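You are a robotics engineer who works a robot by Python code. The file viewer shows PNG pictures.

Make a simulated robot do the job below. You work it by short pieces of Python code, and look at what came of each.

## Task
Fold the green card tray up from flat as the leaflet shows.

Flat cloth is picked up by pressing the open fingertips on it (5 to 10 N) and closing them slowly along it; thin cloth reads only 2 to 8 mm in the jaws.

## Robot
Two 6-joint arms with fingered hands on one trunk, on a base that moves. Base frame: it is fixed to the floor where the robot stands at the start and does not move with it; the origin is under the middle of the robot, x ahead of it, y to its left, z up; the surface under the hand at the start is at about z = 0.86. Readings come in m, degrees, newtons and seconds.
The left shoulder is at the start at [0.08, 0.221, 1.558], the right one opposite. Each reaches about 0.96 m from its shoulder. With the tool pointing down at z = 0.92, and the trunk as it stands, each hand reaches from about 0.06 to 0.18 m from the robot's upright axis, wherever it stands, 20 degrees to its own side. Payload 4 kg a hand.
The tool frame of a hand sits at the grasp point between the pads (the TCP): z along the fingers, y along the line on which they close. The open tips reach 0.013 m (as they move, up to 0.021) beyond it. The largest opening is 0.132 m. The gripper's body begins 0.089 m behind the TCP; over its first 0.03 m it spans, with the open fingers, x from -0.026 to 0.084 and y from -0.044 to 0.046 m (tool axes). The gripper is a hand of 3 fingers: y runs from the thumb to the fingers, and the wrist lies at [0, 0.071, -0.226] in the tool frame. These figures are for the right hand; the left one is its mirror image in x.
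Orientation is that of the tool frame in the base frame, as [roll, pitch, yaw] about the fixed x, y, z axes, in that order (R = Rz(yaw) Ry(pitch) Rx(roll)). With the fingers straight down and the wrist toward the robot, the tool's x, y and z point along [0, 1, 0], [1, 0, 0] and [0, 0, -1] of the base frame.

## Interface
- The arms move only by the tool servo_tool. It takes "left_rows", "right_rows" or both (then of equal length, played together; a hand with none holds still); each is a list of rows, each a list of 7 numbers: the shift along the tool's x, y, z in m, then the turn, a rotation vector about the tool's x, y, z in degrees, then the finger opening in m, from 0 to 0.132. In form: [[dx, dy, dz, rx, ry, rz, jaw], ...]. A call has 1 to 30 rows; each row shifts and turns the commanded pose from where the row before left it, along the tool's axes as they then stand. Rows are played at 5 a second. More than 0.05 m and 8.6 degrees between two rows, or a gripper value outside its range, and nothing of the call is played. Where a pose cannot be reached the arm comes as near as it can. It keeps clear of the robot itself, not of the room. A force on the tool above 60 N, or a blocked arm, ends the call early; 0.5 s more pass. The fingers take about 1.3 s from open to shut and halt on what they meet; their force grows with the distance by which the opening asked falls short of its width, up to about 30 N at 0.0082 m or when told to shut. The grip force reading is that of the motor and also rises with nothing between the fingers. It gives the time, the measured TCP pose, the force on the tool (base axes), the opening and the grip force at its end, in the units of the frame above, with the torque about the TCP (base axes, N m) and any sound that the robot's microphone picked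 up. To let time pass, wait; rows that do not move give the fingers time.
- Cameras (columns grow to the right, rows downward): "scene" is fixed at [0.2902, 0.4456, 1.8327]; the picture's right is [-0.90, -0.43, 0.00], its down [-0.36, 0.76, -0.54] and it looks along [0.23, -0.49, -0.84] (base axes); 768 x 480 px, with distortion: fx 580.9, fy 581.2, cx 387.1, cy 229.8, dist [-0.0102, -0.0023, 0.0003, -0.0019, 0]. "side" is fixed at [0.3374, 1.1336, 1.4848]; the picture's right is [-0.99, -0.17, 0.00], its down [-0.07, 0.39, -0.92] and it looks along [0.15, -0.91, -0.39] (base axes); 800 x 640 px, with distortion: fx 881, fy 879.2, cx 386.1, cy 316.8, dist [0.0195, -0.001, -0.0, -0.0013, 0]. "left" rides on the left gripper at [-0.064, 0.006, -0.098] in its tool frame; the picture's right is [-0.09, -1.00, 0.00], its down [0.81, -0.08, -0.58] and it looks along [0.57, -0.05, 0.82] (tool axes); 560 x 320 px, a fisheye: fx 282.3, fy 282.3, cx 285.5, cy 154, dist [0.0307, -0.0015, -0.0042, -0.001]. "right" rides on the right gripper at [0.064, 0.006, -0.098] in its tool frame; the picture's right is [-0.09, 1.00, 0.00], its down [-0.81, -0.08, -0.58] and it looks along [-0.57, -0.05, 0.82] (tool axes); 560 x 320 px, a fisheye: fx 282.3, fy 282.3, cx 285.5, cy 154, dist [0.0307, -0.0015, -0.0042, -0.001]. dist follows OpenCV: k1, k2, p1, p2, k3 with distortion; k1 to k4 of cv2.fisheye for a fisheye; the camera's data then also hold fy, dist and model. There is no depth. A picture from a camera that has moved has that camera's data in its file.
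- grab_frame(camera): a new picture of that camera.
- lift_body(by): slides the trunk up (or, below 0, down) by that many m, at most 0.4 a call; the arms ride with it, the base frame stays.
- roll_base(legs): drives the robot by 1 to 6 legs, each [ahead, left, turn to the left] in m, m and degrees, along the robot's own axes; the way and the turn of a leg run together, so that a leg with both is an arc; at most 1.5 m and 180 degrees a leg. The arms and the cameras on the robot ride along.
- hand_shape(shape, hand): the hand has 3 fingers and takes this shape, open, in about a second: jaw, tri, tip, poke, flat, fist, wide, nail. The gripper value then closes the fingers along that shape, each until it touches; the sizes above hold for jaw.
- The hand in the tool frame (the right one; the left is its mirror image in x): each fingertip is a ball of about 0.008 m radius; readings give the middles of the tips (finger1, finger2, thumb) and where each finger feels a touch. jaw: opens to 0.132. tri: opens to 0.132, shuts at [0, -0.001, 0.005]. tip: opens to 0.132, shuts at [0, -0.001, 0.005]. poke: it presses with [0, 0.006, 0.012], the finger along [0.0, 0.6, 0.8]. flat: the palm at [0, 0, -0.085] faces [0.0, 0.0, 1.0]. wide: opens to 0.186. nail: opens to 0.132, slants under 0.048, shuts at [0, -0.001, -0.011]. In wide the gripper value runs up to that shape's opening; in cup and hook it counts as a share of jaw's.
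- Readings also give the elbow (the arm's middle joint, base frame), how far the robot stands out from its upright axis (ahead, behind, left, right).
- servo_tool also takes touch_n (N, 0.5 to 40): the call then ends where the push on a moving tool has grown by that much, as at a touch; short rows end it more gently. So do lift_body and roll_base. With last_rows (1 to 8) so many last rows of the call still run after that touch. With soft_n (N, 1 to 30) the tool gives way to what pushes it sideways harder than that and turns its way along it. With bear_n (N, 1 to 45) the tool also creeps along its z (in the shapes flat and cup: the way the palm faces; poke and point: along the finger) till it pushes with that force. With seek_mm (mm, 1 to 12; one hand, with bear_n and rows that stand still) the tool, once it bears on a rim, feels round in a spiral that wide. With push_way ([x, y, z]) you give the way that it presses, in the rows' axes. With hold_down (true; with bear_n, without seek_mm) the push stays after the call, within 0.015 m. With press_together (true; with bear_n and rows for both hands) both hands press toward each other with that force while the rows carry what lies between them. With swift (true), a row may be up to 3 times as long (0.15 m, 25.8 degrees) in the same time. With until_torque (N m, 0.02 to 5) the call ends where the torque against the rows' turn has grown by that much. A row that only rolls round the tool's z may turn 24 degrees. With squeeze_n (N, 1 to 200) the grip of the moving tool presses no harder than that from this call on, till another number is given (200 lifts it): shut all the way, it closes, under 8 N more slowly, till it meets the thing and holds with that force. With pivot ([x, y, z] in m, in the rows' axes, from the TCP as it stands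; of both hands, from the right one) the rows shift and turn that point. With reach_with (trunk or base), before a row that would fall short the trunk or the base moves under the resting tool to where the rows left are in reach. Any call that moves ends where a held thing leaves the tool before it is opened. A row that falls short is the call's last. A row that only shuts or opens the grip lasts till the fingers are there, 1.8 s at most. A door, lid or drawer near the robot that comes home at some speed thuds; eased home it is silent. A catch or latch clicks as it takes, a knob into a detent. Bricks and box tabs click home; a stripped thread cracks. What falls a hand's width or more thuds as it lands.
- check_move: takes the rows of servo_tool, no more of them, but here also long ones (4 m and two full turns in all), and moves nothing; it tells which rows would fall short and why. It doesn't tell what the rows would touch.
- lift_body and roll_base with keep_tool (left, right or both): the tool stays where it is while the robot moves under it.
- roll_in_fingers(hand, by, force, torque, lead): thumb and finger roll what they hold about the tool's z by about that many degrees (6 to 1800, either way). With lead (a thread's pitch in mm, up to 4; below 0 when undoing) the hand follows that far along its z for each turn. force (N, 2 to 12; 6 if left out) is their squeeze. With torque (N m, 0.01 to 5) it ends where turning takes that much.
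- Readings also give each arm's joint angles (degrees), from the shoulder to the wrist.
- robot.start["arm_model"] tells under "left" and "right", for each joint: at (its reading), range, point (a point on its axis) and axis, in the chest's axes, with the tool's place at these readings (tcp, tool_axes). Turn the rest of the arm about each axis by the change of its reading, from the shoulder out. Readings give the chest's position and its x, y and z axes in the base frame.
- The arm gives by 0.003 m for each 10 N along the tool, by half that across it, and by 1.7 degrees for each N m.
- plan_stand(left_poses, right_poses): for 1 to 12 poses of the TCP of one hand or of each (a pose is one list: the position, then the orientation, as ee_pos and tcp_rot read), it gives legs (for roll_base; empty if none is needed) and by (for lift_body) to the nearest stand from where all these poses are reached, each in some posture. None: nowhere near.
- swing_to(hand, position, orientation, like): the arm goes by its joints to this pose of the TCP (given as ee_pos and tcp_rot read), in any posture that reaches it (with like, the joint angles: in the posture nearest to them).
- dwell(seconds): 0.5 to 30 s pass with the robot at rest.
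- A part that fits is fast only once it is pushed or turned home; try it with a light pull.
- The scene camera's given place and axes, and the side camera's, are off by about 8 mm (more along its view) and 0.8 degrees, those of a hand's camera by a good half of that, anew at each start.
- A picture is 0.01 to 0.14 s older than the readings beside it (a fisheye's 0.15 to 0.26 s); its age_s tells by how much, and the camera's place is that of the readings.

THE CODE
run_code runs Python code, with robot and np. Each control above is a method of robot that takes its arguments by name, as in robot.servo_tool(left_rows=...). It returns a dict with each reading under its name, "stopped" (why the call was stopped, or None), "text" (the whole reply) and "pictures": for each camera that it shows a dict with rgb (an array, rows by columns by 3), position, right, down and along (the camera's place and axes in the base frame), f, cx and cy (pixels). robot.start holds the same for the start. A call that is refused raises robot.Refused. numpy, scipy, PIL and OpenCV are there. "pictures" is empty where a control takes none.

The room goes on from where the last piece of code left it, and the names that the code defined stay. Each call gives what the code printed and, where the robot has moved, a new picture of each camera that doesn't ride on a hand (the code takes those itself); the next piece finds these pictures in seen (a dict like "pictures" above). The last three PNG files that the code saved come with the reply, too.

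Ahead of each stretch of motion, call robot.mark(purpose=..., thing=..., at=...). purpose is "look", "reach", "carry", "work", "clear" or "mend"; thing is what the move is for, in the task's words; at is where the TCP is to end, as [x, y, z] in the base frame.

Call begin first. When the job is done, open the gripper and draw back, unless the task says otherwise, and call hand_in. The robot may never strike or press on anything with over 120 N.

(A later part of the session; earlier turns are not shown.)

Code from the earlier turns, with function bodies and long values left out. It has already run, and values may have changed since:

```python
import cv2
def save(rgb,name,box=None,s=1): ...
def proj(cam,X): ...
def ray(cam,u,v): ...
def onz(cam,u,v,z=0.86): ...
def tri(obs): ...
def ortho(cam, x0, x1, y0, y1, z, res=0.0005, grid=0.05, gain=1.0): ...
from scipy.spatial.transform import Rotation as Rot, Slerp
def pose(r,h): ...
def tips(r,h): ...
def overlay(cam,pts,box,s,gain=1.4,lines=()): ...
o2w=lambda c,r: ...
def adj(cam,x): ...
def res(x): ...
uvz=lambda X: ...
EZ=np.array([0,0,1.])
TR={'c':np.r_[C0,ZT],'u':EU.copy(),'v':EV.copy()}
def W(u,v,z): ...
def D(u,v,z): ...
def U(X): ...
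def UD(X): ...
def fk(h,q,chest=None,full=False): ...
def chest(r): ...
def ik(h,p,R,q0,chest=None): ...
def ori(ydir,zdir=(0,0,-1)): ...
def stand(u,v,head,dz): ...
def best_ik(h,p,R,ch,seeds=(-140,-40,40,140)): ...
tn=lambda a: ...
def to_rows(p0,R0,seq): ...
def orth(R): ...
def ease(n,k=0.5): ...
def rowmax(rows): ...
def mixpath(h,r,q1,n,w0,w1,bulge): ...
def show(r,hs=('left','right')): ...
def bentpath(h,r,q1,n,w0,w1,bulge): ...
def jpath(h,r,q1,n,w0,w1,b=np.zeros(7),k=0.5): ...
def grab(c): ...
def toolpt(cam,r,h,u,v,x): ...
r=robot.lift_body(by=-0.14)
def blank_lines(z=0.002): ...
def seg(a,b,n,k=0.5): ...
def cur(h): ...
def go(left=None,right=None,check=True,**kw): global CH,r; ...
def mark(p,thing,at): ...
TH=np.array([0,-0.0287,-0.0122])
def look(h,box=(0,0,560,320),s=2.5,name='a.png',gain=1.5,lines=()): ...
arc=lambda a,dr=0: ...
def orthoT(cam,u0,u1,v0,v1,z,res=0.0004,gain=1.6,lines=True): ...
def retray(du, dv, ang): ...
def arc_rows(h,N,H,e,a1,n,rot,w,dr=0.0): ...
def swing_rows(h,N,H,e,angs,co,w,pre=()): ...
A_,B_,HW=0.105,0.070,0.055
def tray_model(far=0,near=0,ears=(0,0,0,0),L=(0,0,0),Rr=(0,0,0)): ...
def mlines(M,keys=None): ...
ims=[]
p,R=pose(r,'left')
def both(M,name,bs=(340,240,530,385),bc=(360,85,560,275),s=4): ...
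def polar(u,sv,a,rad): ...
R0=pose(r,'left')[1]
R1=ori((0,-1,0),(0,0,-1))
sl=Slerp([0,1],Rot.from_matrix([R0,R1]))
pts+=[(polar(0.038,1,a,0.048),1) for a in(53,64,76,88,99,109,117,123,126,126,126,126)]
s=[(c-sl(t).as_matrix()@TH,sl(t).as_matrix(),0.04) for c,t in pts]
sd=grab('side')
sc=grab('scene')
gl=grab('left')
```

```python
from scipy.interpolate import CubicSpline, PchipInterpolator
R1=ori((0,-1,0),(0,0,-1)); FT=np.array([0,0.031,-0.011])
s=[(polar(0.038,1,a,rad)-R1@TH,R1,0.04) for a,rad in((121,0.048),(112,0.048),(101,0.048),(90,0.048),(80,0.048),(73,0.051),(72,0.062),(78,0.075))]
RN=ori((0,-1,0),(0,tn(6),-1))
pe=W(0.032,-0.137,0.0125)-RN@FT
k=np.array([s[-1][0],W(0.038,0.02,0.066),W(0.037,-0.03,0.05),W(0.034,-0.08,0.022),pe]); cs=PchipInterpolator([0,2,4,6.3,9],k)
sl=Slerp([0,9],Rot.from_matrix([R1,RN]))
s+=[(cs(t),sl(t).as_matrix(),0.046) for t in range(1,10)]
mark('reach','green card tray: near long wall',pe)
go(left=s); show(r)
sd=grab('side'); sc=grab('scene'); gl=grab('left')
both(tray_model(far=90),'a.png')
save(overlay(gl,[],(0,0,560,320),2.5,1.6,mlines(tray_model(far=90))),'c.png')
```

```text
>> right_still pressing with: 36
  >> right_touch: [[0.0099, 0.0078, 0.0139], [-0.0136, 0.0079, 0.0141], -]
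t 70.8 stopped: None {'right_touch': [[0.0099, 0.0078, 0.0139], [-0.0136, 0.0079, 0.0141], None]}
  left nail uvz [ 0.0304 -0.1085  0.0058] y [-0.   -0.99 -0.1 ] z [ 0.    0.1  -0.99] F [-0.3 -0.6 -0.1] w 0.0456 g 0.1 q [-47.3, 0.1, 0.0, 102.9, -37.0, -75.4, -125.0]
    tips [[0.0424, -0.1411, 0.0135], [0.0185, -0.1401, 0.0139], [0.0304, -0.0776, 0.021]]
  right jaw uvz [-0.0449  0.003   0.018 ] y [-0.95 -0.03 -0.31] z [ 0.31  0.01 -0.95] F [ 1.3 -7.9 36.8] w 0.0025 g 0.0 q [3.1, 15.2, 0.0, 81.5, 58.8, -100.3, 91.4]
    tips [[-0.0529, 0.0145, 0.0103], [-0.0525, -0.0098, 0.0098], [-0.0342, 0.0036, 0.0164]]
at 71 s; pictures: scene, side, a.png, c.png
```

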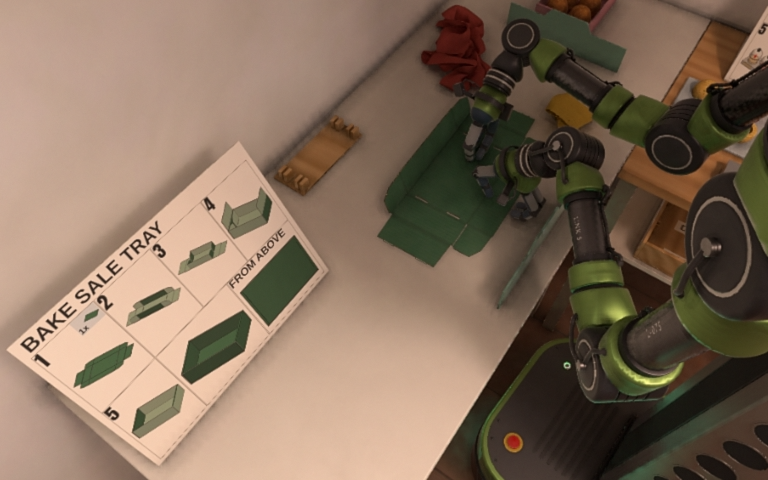

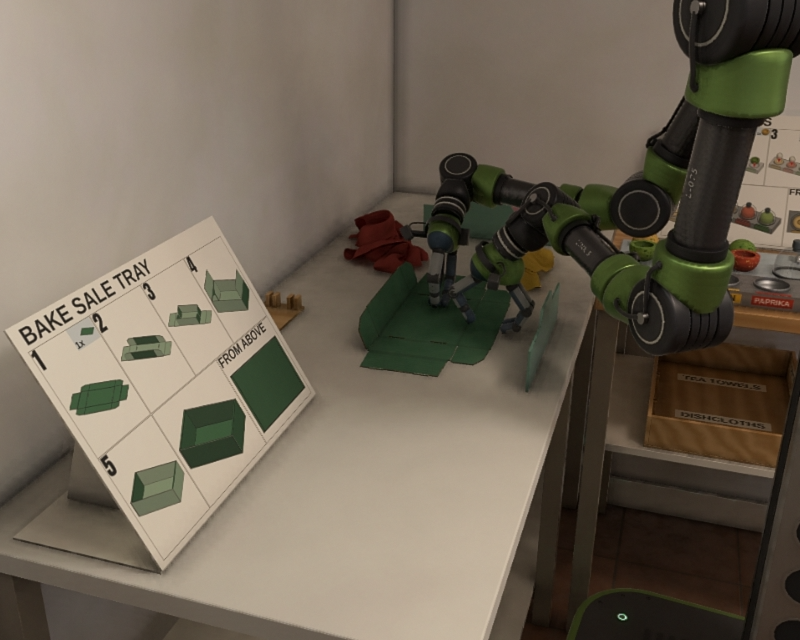

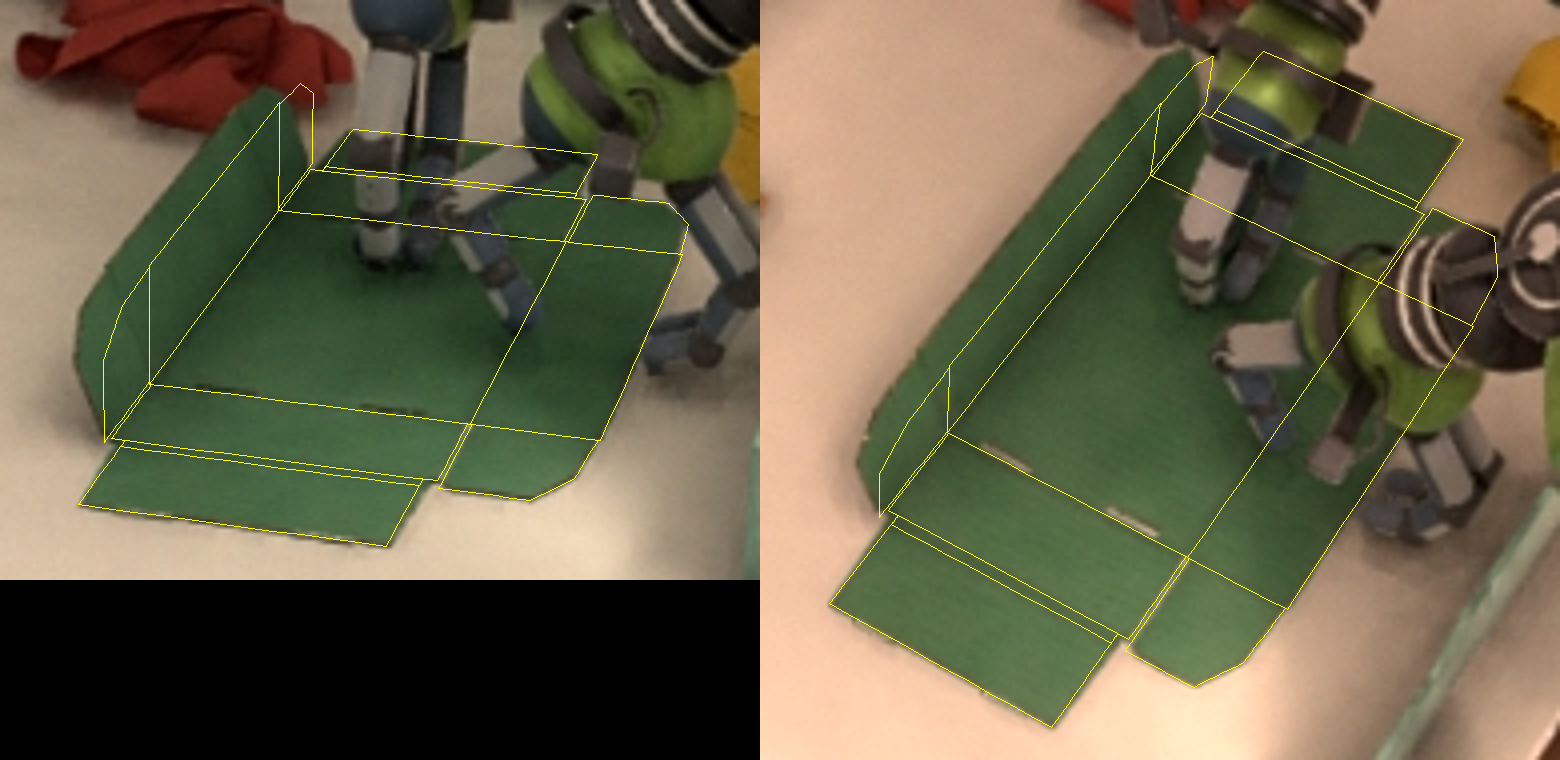

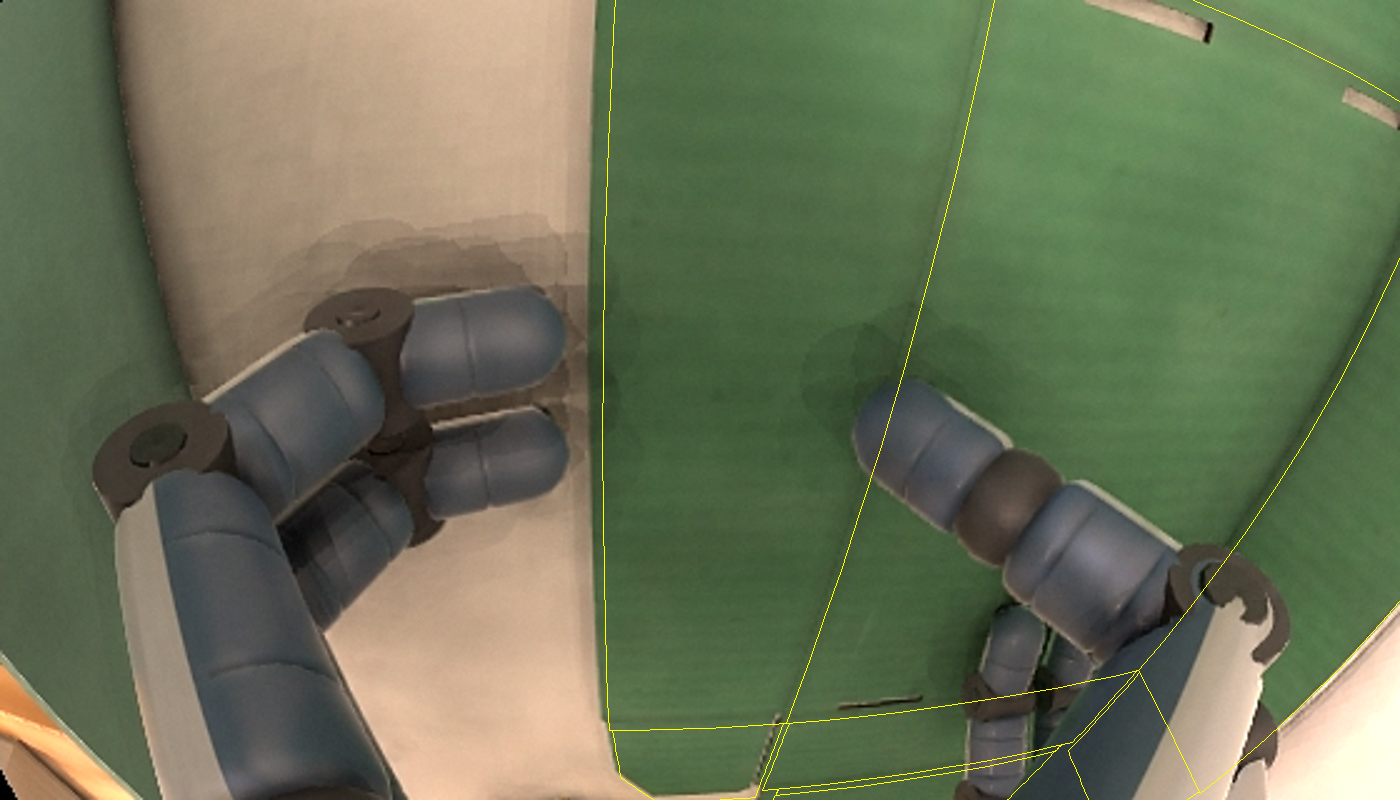

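```python
p,R=pose(r,'left')
mark('work','green card tray: nails to the near long wall',p+D(0,0.011,-0.004))
go(left=[(p+D(0,d,-z),R,0.046) for d,z in((0.001,0.002),(0.002,0.003),(0.002,0.003),(0.002,0.003),(0.004,0.003),(0.006,0.003),(0.008,0.003),(0.0095,0.003),(0.011,0.003),(0.011,0.003),(0.011,0.003))],bear_n=5,push_way=list(map(float,R.T@-EZ))); show(r)
gl=look('left',(110,70,410,250),4.5)
sd=look('side',(430,270,560,370),8,'b.png',1.7)
```

```text
>> left_mean force: [-3.96, 0.06, 6.58]
  >> left_touch: [[-0.0121, 0.0277, -0.003], [0.0113, 0.0281, -0.0033], -]
  >> right_mean force: [-5.26, 1.81, 36.54]
  >> right_still pressing with: 36
  >> right_touch: [[0.0083, 0.0079, 0.0151], [-0.0145, 0.0085, 0.0142], -]
t 73.7 stopped: None {'left_touch': [[-0.0121, 0.0277, -0.003], [0.0113, 0.0281, -0.0033], None], 'right_touch': [[0.0083, 0.0079, 0.0151], [-0.0145, 0.0085, 0.0142], None]}
  left nail uvz [ 0.0305 -0.0978  0.0009] y [-0.  -1.  -0.1] z [-0.   0.1 -1. ] F [ 0.2 -5.7  8.1] w 0.0472 g 0.1 q [-45.9, 1.0, 0.0, 100.9, -36.3, -74.0, -125.5]
    tips [[0.0422, -0.1312, 0.0079], [0.0181, -0.1306, 0.0085], [0.0306, -0.0668, 0.0159]]
  right jaw uvz [-0.0448  0.003   0.0183] y [-0.95 -0.03 -0.31] z [ 0.31  0.02 -0.95] F [ 1.1 -4.5 36.7] w 0.002 g 0.1 q [3.1, 15.2, 0.0, 81.5, 58.8, -100.1, 91.3]
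    tips [[-0.0537, 0.0147, 0.0099], [-0.0523, -0.0098, 0.01], [-0.0341, 0.0036, 0.0167]]
at 74 s; pictures: scene, side, a.png, b.png
```

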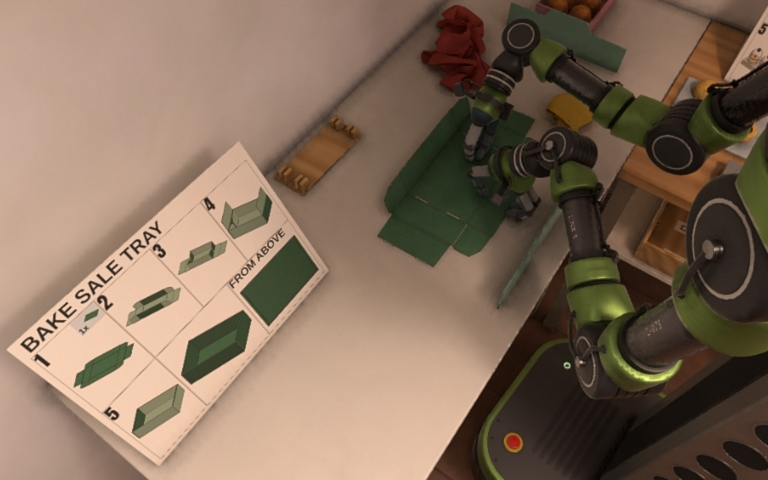

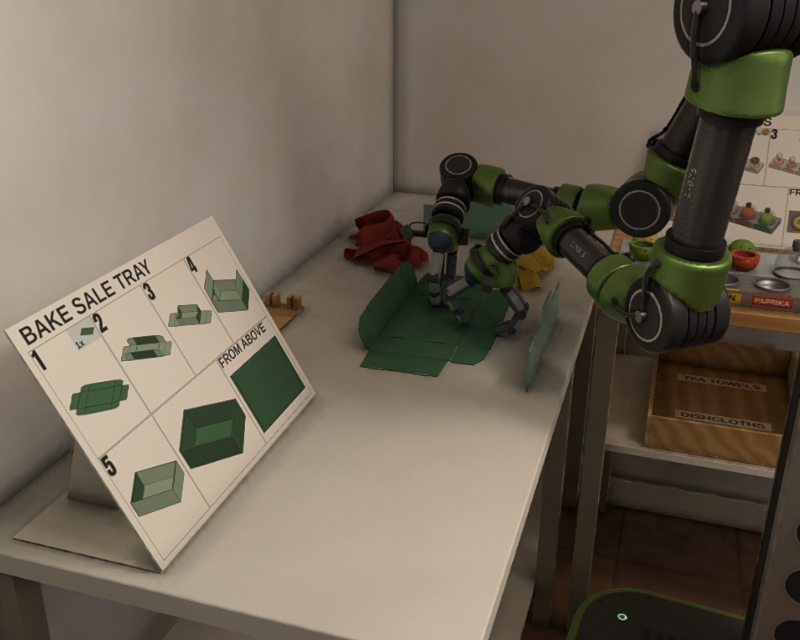

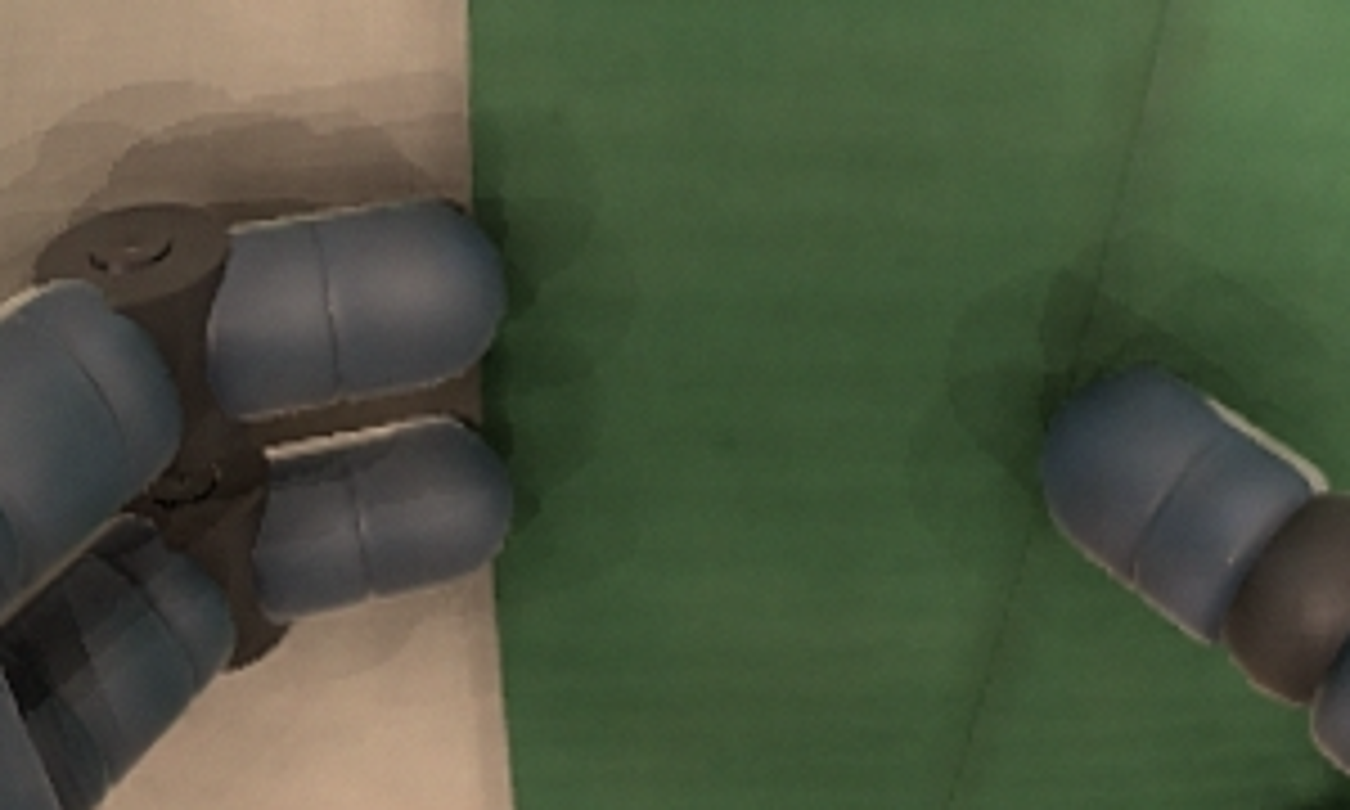

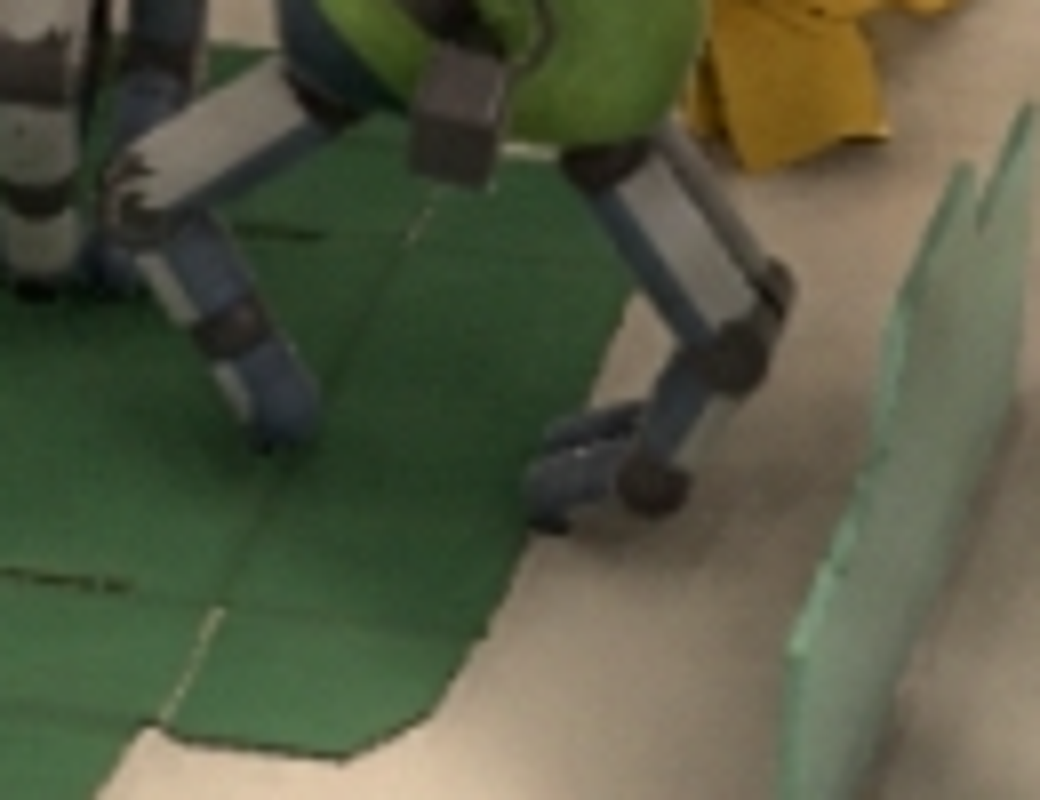

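```python
NF=np.array([0,0.028,-0.003]); Hn=W(0,-0.0705,0.0015); e=-TR['v']
s=swing_rows('left',NF,Hn,e,[0.5,2,4,7,10.5,14.5,18,21,23],0.4,0.046,pre=(0.001,0.0015,0.002,0.002))
mark('work','green card tray: fold the near long wall up',polar(0.03,-1,75,0.055))
R=pose(r,'left')[1]
go(left=s,bear_n=14,push_way=list(map(float,R.T@-e))); show(r)
def touching(h): return h+'_touch' in r and any(t is not None for t in r[h+'_touch'])
if touching('left'):
    s=swing_rows('left',NF,Hn,e,[26,30,35,40,45,50,55,60,65,69,73,75,75],0.45,0.046,pre=(0.0005,0.0008))
    R=pose(r,'left')[1]; a=np.radians(34)
    go(left=s,bear_n=13,push_way=list(map(float,R.T@-(np.cos(a)*e+np.sin(a)*EZ)))); show(r)
gl=look('left',(110,70,410,250),4.5)
sd=look('side',(400,240,560,380),7,'b.png',1.7)
```

```text
from -0.4 deg, radius 0.0555
  >> left_touch: [[-0.007, 0.0268, -0.0017], [0.0156, 0.0279, -0.0034], -]
  >> right_still pressing with: 36
  >> right_touch: [[0.0086, 0.0093, 0.0145], [-0.0156, 0.0077, 0.0138], -]
t 76.8 stopped: None {'left_touch': [[-0.007, 0.0268, -0.0017], [0.0156, 0.0279, -0.0034], None], 'right_touch': [[0.0086, 0.0093, 0.0145], [-0.0156, 0.0077, 0.0138], None]}
  left nail uvz [ 0.0329 -0.0903  0.0136] y [ 0.   -1.    0.06] z [ 0.   -0.06 -1.  ] F [  3.3 -12.8   0.5] w 0.046 g 0.0 q [-41.1, 5.3, 0.0, 100.0, -26.6, -80.3, -133.7]
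    tips [[0.0449, -0.1209, 0.0266], [0.0209, -0.1201, 0.0269], [0.0327, -0.0573, 0.0234]]
  right jaw uvz [-0.045   0.0043  0.018 ] y [-0.95 -0.03 -0.31] z [ 0.31  0.02 -0.95] F [-0.4  2.4 35.2] w 0.0026 g 0.1 q [3.1, 15.5, 0.0, 81.3, 58.7, -99.9, 91.0]
    tips [[-0.053, 0.0157, 0.0101], [-0.0525, -0.0084, 0.0097], [-0.0342, 0.0049, 0.0164]]
from 19.5 deg, radius 0.0504
  >> left_touch: [[-0.0122, 0.0258, -0.0021], [0.0098, 0.0266, -0.0029], -]
  >> right_still pressing with: 36
  >> right_touch: [[0.0083, 0.008, 0.0142], [-0.0153, 0.0079, 0.0138], -]
t 80.5 stopped: None {'left_touch': [[-0.0122, 0.0258, -0.0021], [0.0098, 0.0266, -0.0029], None], 'right_touch': [[0.0083, 0.008, 0.0142], [-0.0153, 0.0079, 0.0138], None]}
  left nail uvz [ 0.0318 -0.058   0.0399] y [ 0.01 -0.88  0.48] z [-0.   -0.48 -0.88] F [ 2.1 -3.3  7.1] w 0.0445 g 0.0 q [-29.9, 21.0, 0.0, 83.7, -6.5, -95.1, -144.4]
    tips [[0.0443, -0.0785, 0.0644], [0.0204, -0.0786, 0.0636], [0.0317, -0.0239, 0.035]]
  right jaw uvz [-0.0458  0.0041  0.0173] y [-0.95 -0.03 -0.31] z [ 0.31  0.03 -0.95] F [-2.6  0.  34.6] w 0.0026 g 0.0 q [3.1, 15.3, 0.0, 81.4, 58.7, -99.9, 91.1]
    tips [[-0.0539, 0.0155, 0.0094], [-0.053, -0.0081, 0.0094], [-0.0351, 0.0047, 0.0157]]
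at 81 s; pictures: scene, side, a.png, b.png
```

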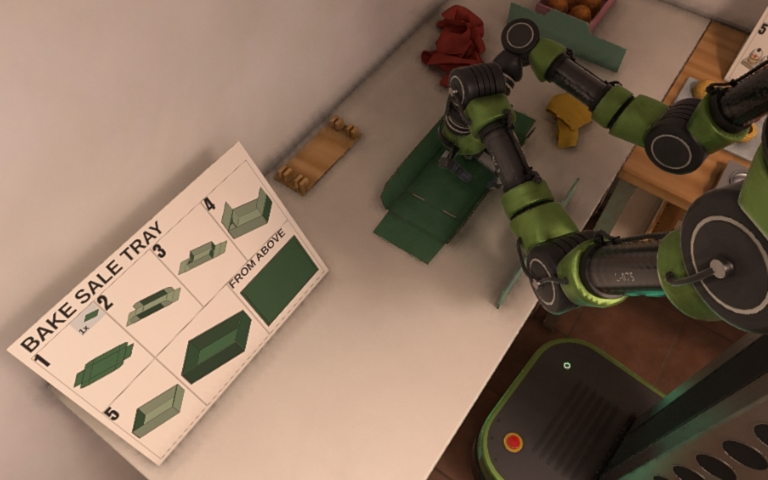

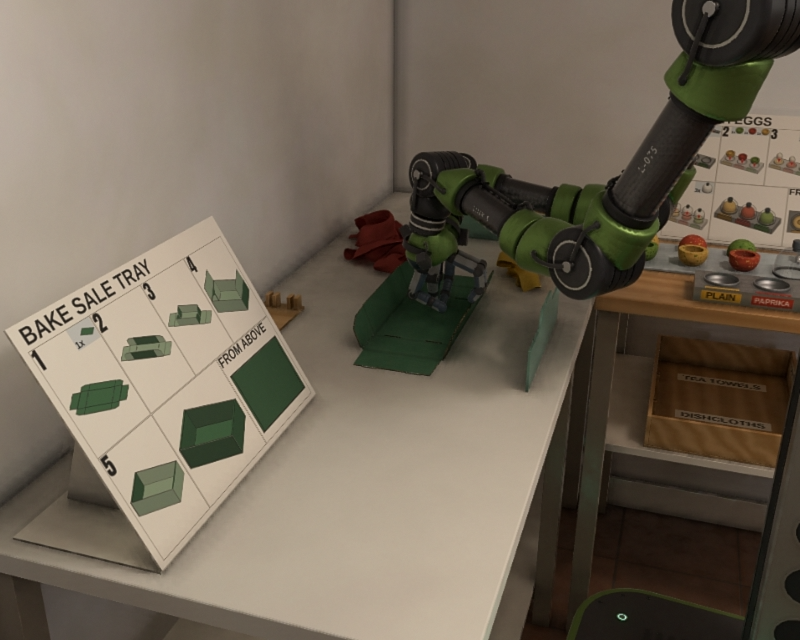

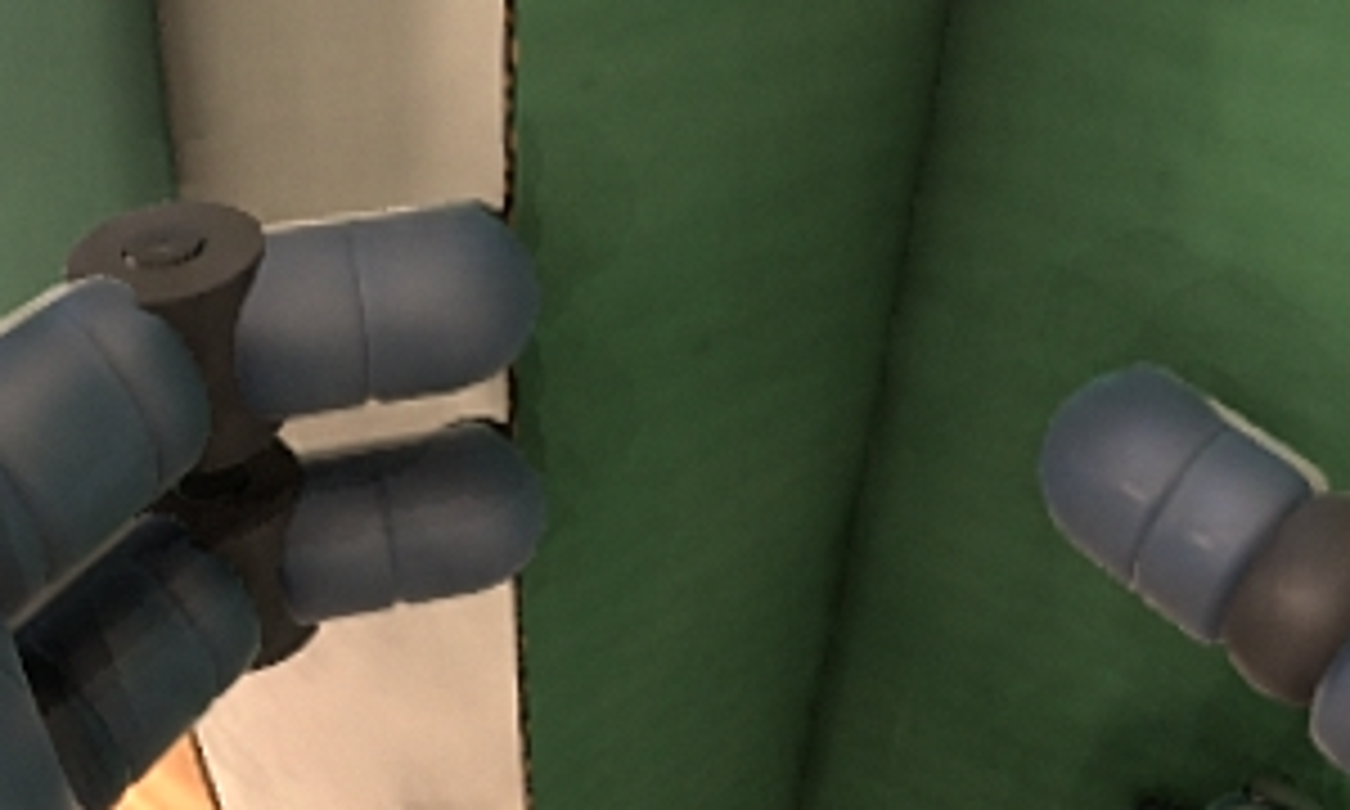

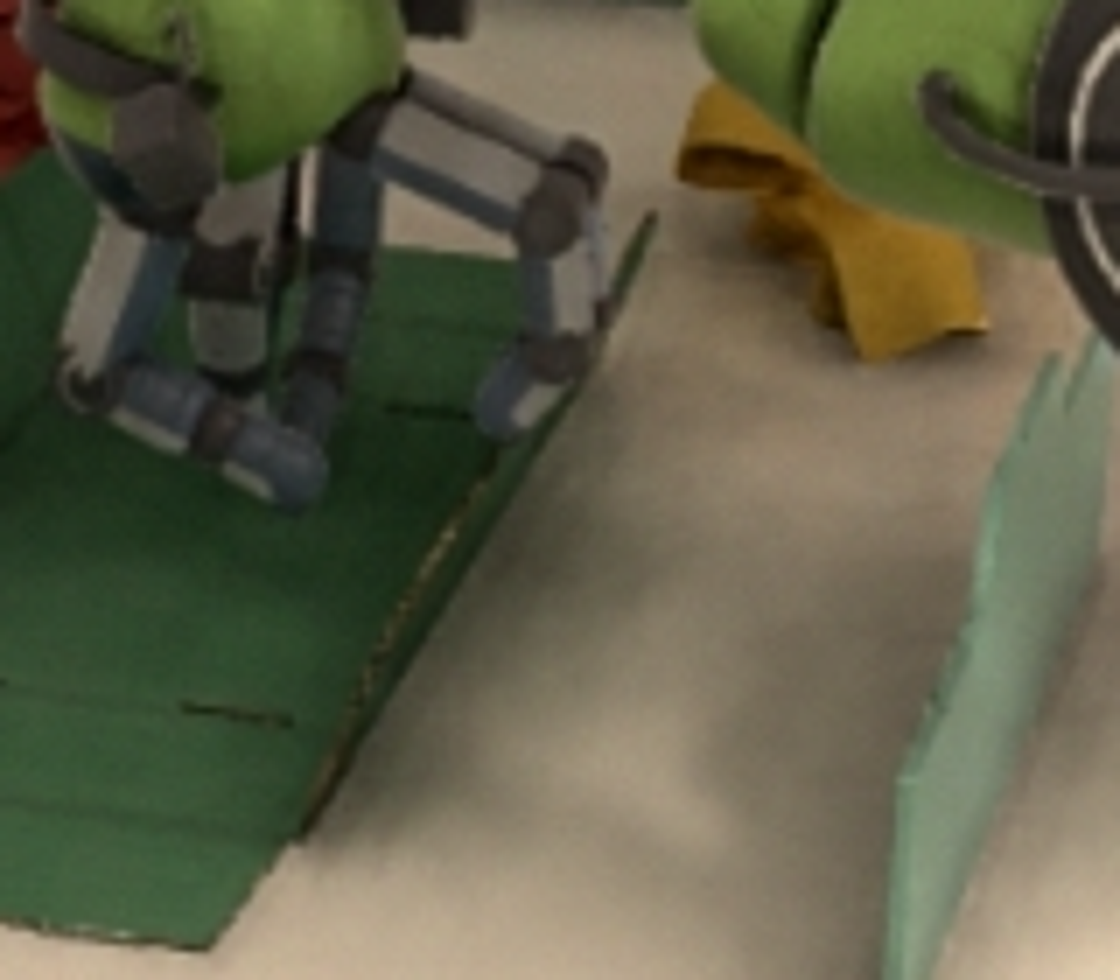

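```python
from scipy.optimize import minimize
def masks(cam):
    im=cv2.GaussianBlur(cam['rgb'].astype(np.float32),(0,0),0.7)+1; R_,G_,B_c=im[...,0],im[...,1],im[...,2]
    card=(R_/G_<0.93)&(B_c/G_>0.55)&(B_c/G_<0.92)
    table=(R_/G_>1.03)&(R_/G_<1.35)&(B_c/G_>0.72)&(B_c/G_<0.97)&(G_>68)
    return card,table
def fit(par,free,cams=None,show_name='a.png',verbose=True,apply=True):
    """par: dict of du,dv,ang,far,near,e0..e3,L0..L2,R0..R2"""
    cams=cams or [sd,sc]; T0={k:v.copy() for k,v in TR.items()}; data=[]
    for c in cams:
        q=proj(c,[W(u,v,z) for u in(-.25,.25) for v in(-.15,.15) for z in(0,.12)]); x0,y0=np.maximum(q.min(0).astype(int),0); x1,y1=q.max(0).astype(int)
        cd,tb=masks(c); w=(tb.astype(np.float32)-cd)[y0:y1,x0:x1]; data.append((c,x0,y0,cv2.resize(w,None,fx=3,fy=3,interpolation=cv2.INTER_LINEAR)))
    def build(d): return tray_model(d['far'],d['near'],[d['e%d'%i] for i in range(4)],[d['L%d'%i] for i in range(3)],[d['R%d'%i] for i in range(3)])
    sca={k:(0.002 if k in('du','dv') else 0.7 if k=='ang' else 4) for k in free}
    def cost(x):
        d=dict(par); d.update({k:par[k]+xi*sca[k] for k,xi in zip(free,x)})
        TR.update({k:v.copy() for k,v in T0.items()}); retray(d['du'],d['dv'],d['ang']); M=build(d); tot=0
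        for c,x0,y0,w in data:
            m=np.zeros(w.shape,np.uint8)
            for P_ in M.values():
                q=(proj(c,TR['c']+P_[:,:1]*TR['u']+P_[:,1:2]*TR['v']+P_[:,2:]*EZ)-[x0,y0]+0.5)*3-0.5
                cv2.fillPoly(m,[np.round(q*16).astype(np.int32)],255,cv2.LINE_AA,4)
            tot+=float((m*w).sum())/255
        return tot+2*np.sum(np.square(x))*0.2
    s=minimize(cost,np.zeros(len(free)),method='Powell',options=dict(xtol=0.05,ftol=1e-5,maxfev=1500))
    cost(s.x); d=dict(par); d.update({k:par[k]+xi*sca[k] for k,xi in zip(free,s.x)})
    print({k:round(float(d[k]),4 if k in('du','dv') else 1) for k in free})
    both(build(d),show_name)
    if not apply: TR.update(T0)
    d.update(du=0,dv=0,ang=0); return d
sc=grab('scene'); sd=grab('side')
PAR=dict(du=0,dv=0.003,ang=2.0,far=70,near=75,e0=0,e1=0,e2=0,e3=0,L0=0,L1=0,L2=0,R0=0,R1=0,R2=0)
PAR=fit(PAR,['du','dv','ang','far','near']); show(r)
```

```text
{'du': -0.0018, 'dv': 0.0051, 'ang': 1.6, 'far': 69.5, 'near': 73.7}
t 80.5 stopped: None {'left_touch': [[-0.0122, 0.0258, -0.0021], [0.0098, 0.0266, -0.0029], None], 'right_touch': [[0.0083, 0.008, 0.0142], [-0.0153, 0.0079, 0.0138], None]}
  left nail uvz [ 0.0319 -0.064   0.0399] y [-0.02 -0.88  0.48] z [-0.02 -0.48 -0.88] F [ 2.  -3.3  7.1] w 0.0445 g 0.0 q [-29.9, 21.0, 0.0, 83.7, -6.5, -95.1, -144.4]
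    tips [[0.0439, -0.0849, 0.0644], [0.02, -0.0843, 0.0636], [0.0327, -0.0299, 0.035]]
  right jaw uvz [-0.044   0.0002  0.0173] y [-0.95 -0.01 -0.31] z [ 0.31  0.02 -0.95] F [-2.6  0.1 34.6] w 0.0026 g 0.0 q [3.1, 15.3, 0.0, 81.4, 58.7, -99.9, 91.1]
    tips [[-0.0518, 0.0118, 0.0094], [-0.0515, -0.0118, 0.0094], [-0.0332, 0.0005, 0.0157]]
at 81 s; pictures: a.png
```

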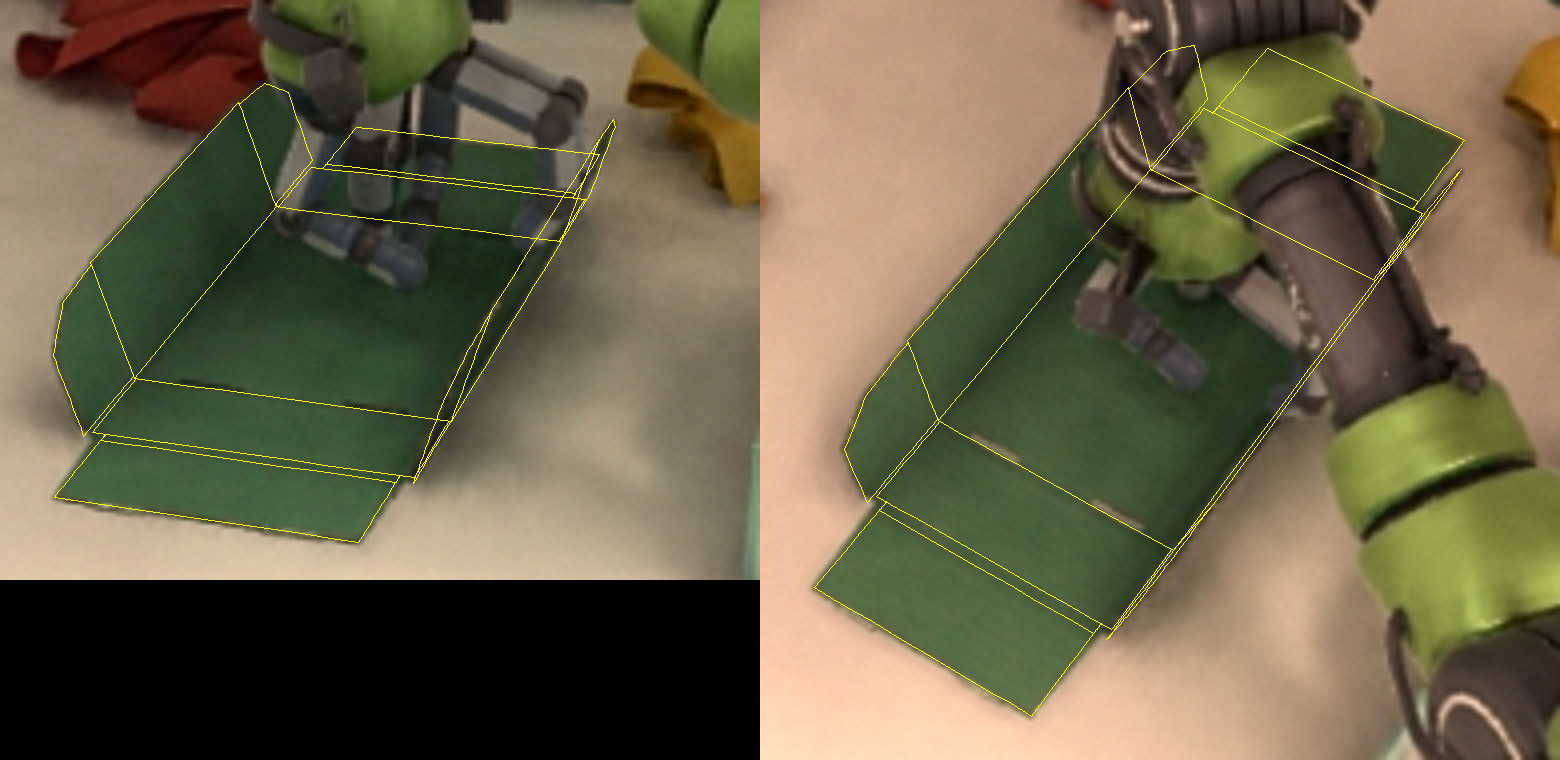

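```python
R0=pose(r,'left')[1]; RN=ori((0,-1,0),(0,tn(6),-1)); sl=Slerp([0,1],Rot.from_matrix([R0,RN]))
pts=[(70,0.064,0.12),(61,0.065,0.32),(51,0.067,0.54),(41,0.070,0.76),(30,0.071,0.92),(21,0.067,1),(17,0.058,1),(21,0.050,1)]
pts+=[(a,0.048,1) for a in(30,41,53,66,79,92,104,115,124,130,133)]
s=[(polar(0.034,-1,a,rad)-sl(t).as_matrix()@FT,sl(t).as_matrix(),0.046) for a,rad,t in pts]
mark('work','green card tray: crease the near long wall',s[-1][0])
go(left=s); show(r)
sc=grab('scene'); sd=grab('side'); PAR['near']=145; both(tray_model(70,145),'a.png')
gl=look('left',name='b.png',lines=mlines(tray_model(70,145)))
```

```text
>> left_touch: [[-0.0114, 0.0271, -0.0028], [0.012, 0.0274, -0.003], -]
  >> right_still pressing with: 36
  >> right_touch: [[0.0092, 0.0082, 0.014], [-0.0141, 0.0076, 0.0141], -]
t 84.9 stopped: None {'left_touch': [[-0.0114, 0.0271, -0.0028], [0.012, 0.0274, -0.003], None], 'right_touch': [[0.0092, 0.0082, 0.014], [-0.0141, 0.0076, 0.0141], None]}
  left nail uvz [ 0.0338 -0.0075  0.0275] y [-0.   -0.99 -0.1 ] z [ 0.    0.1  -0.99] F [-0.2 -4.6  3.6] w 0.0465 g 0.0 q [-36.1, 10.6, 0.0, 93.9, -30.6, -69.7, -136.8]
    tips [[0.0458, -0.0393, 0.0354], [0.0216, -0.0389, 0.035], [0.0338, 0.0234, 0.0427]]
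  right jaw uvz [-0.0436  0.0002  0.0177] y [-0.95 -0.01 -0.31] z [ 0.31  0.01 -0.95] F [-0.4  1.9 34.3] w 0.0027 g 0.1 q [3.1, 15.4, 0.0, 81.3, 58.7, -99.9, 91.1]
    tips [[-0.0513, 0.0118, 0.0097], [-0.0509, -0.0123, 0.0098], [-0.0328, 0.0005, 0.0161]]
at 85 s; pictures: scene, side, a.png, b.png
```

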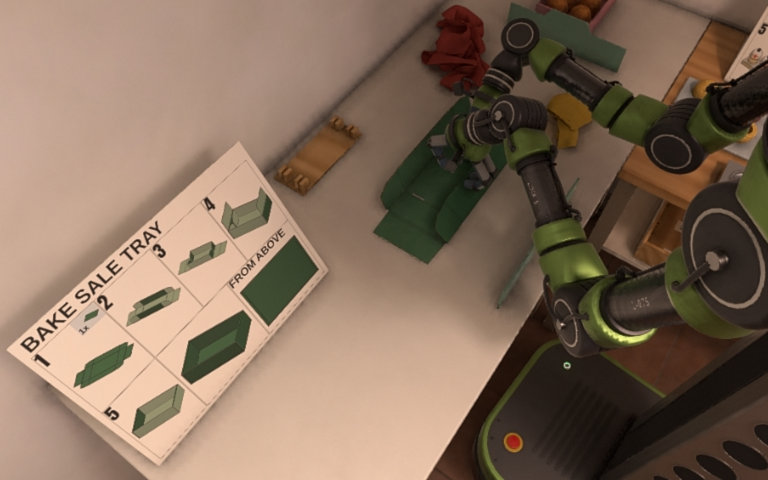

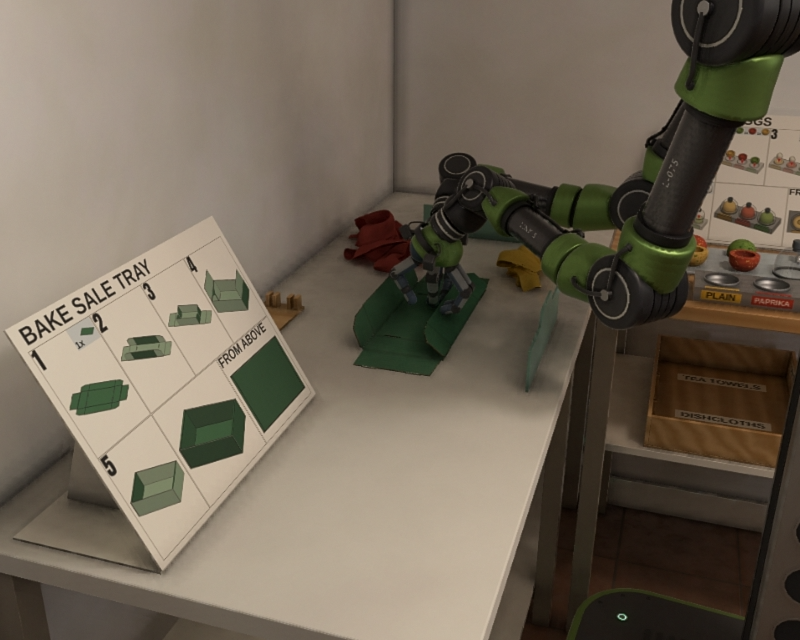

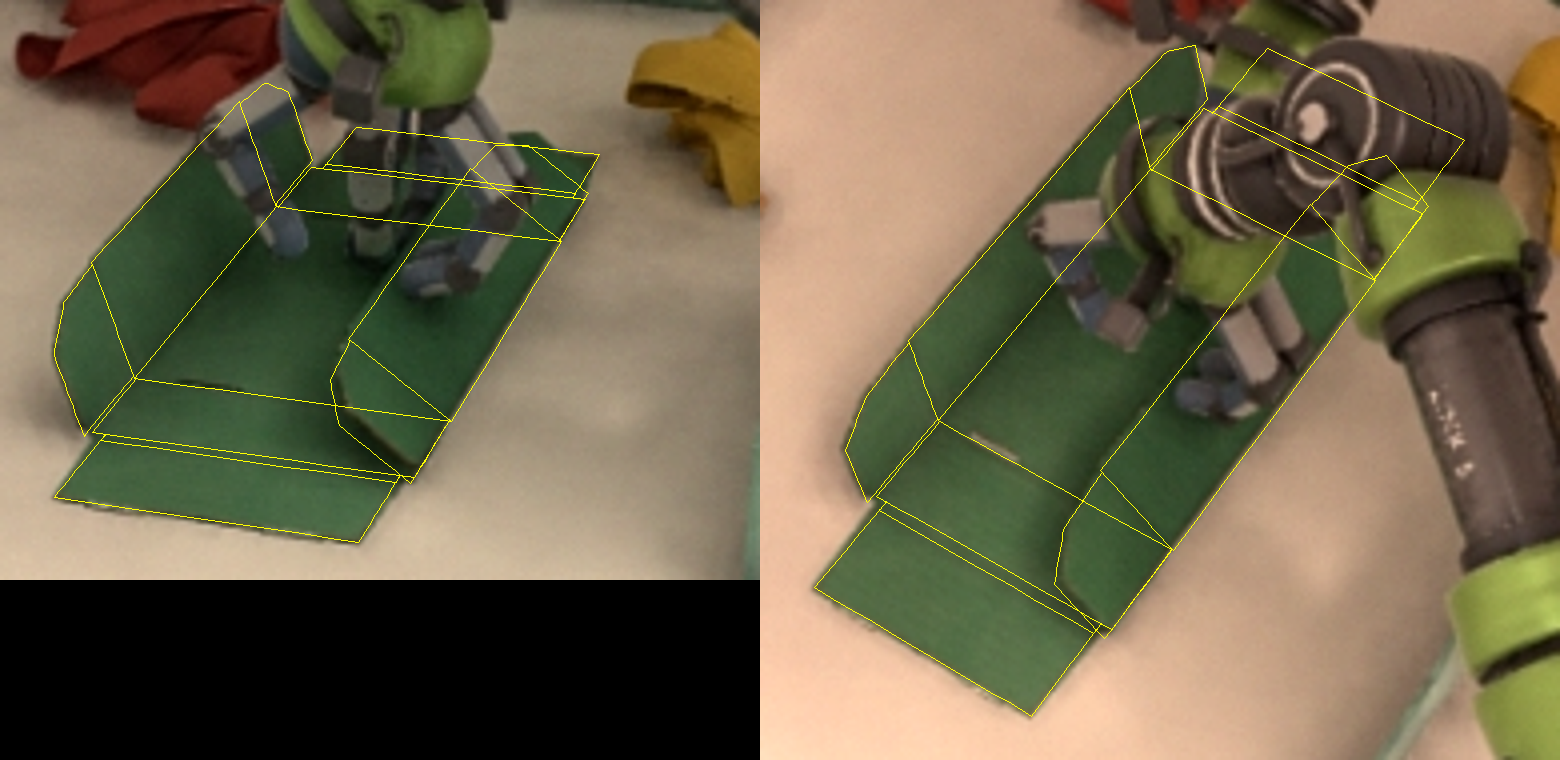

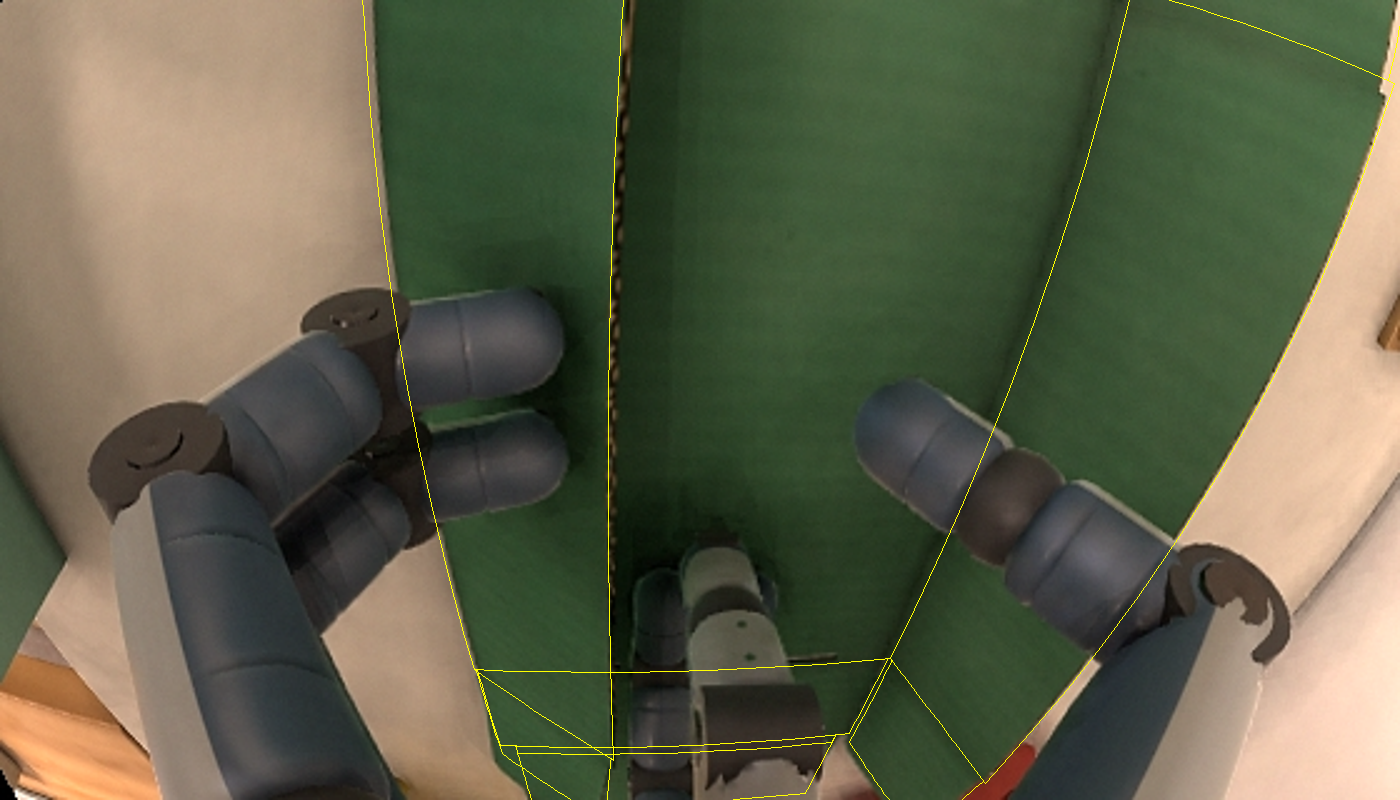

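```python
r=robot.dwell(seconds=6); print([l for l in r['text'].split('\n') if 'mean' in l or 'contact' in l or 'sound' in l])
pts=[(129,0.048),(121,0.048),(110,0.048),(98,0.048),(86,0.048),(74,0.049),(64,0.052),(58,0.060),(60,0.072),(68,0.082)]
s=[(polar(0.034+max(0,i-6)*0.006,-1,a,rad)-RN@FT,RN,0.046) for i,(a,rad) in enumerate(pts)]
mark('clear','green card tray: near long wall',s[-1][0])
go(left=s); show(r)
sc=grab('scene'); sd=grab('side'); PAR['near']=75
PAR=fit(PAR,['du','dv','ang','far','near','e0','e1','e2','e3'])
```

```text
['left_contact_force: [-4.1, 0.2, 4.5]', 'left_mean force: [-4.88, 0.38, 4.37]', 'right_contact_force: [1.6, -1.1, 34.7]', 'right_mean force: [1.11, -0.78, 35.19]']
  >> right_still pressing with: 36
  >> right_touch: [[0.0094, 0.0078, 0.0147], [-0.0137, 0.0082, 0.0134], -]
t 93.4 stopped: None {'right_touch': [[0.0094, 0.0078, 0.0147], [-0.0137, 0.0082, 0.0134], None]}
  left nail uvz [ 0.0508 -0.0658  0.0715] y [-0.   -0.99 -0.1 ] z [ 0.    0.1  -0.99] F [ 0.3  0.1 -0.6] w 0.0462 g 0.1 q [-39.9, 3.7, 0.0, 109.7, -31.4, -79.1, -138.3]
    tips [[0.0628, -0.0976, 0.0793], [0.0386, -0.0972, 0.079], [0.0508, -0.0349, 0.0867]]
  right jaw uvz [-0.0438  0.0001  0.0176] y [-0.95 -0.01 -0.31] z [ 0.31  0.01 -0.95] F [-2.   0.3 36.9] w 0.0024 g 0.0 q [3.1, 15.4, 0.0, 81.4, 58.7, -100.0, 91.2]
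    tips [[-0.0516, 0.0117, 0.0096], [-0.0506, -0.0123, 0.01], [-0.033, 0.0005, 0.016]]
{'du': 0.0001, 'dv': 0.0001, 'ang': 0.1, 'far': 69.1, 'near': 85.4, 'e0': 1.5, 'e1': 4.1, 'e2': 2.8, 'e3': -1.9}
at 93 s; pictures: scene, side, a.png
```

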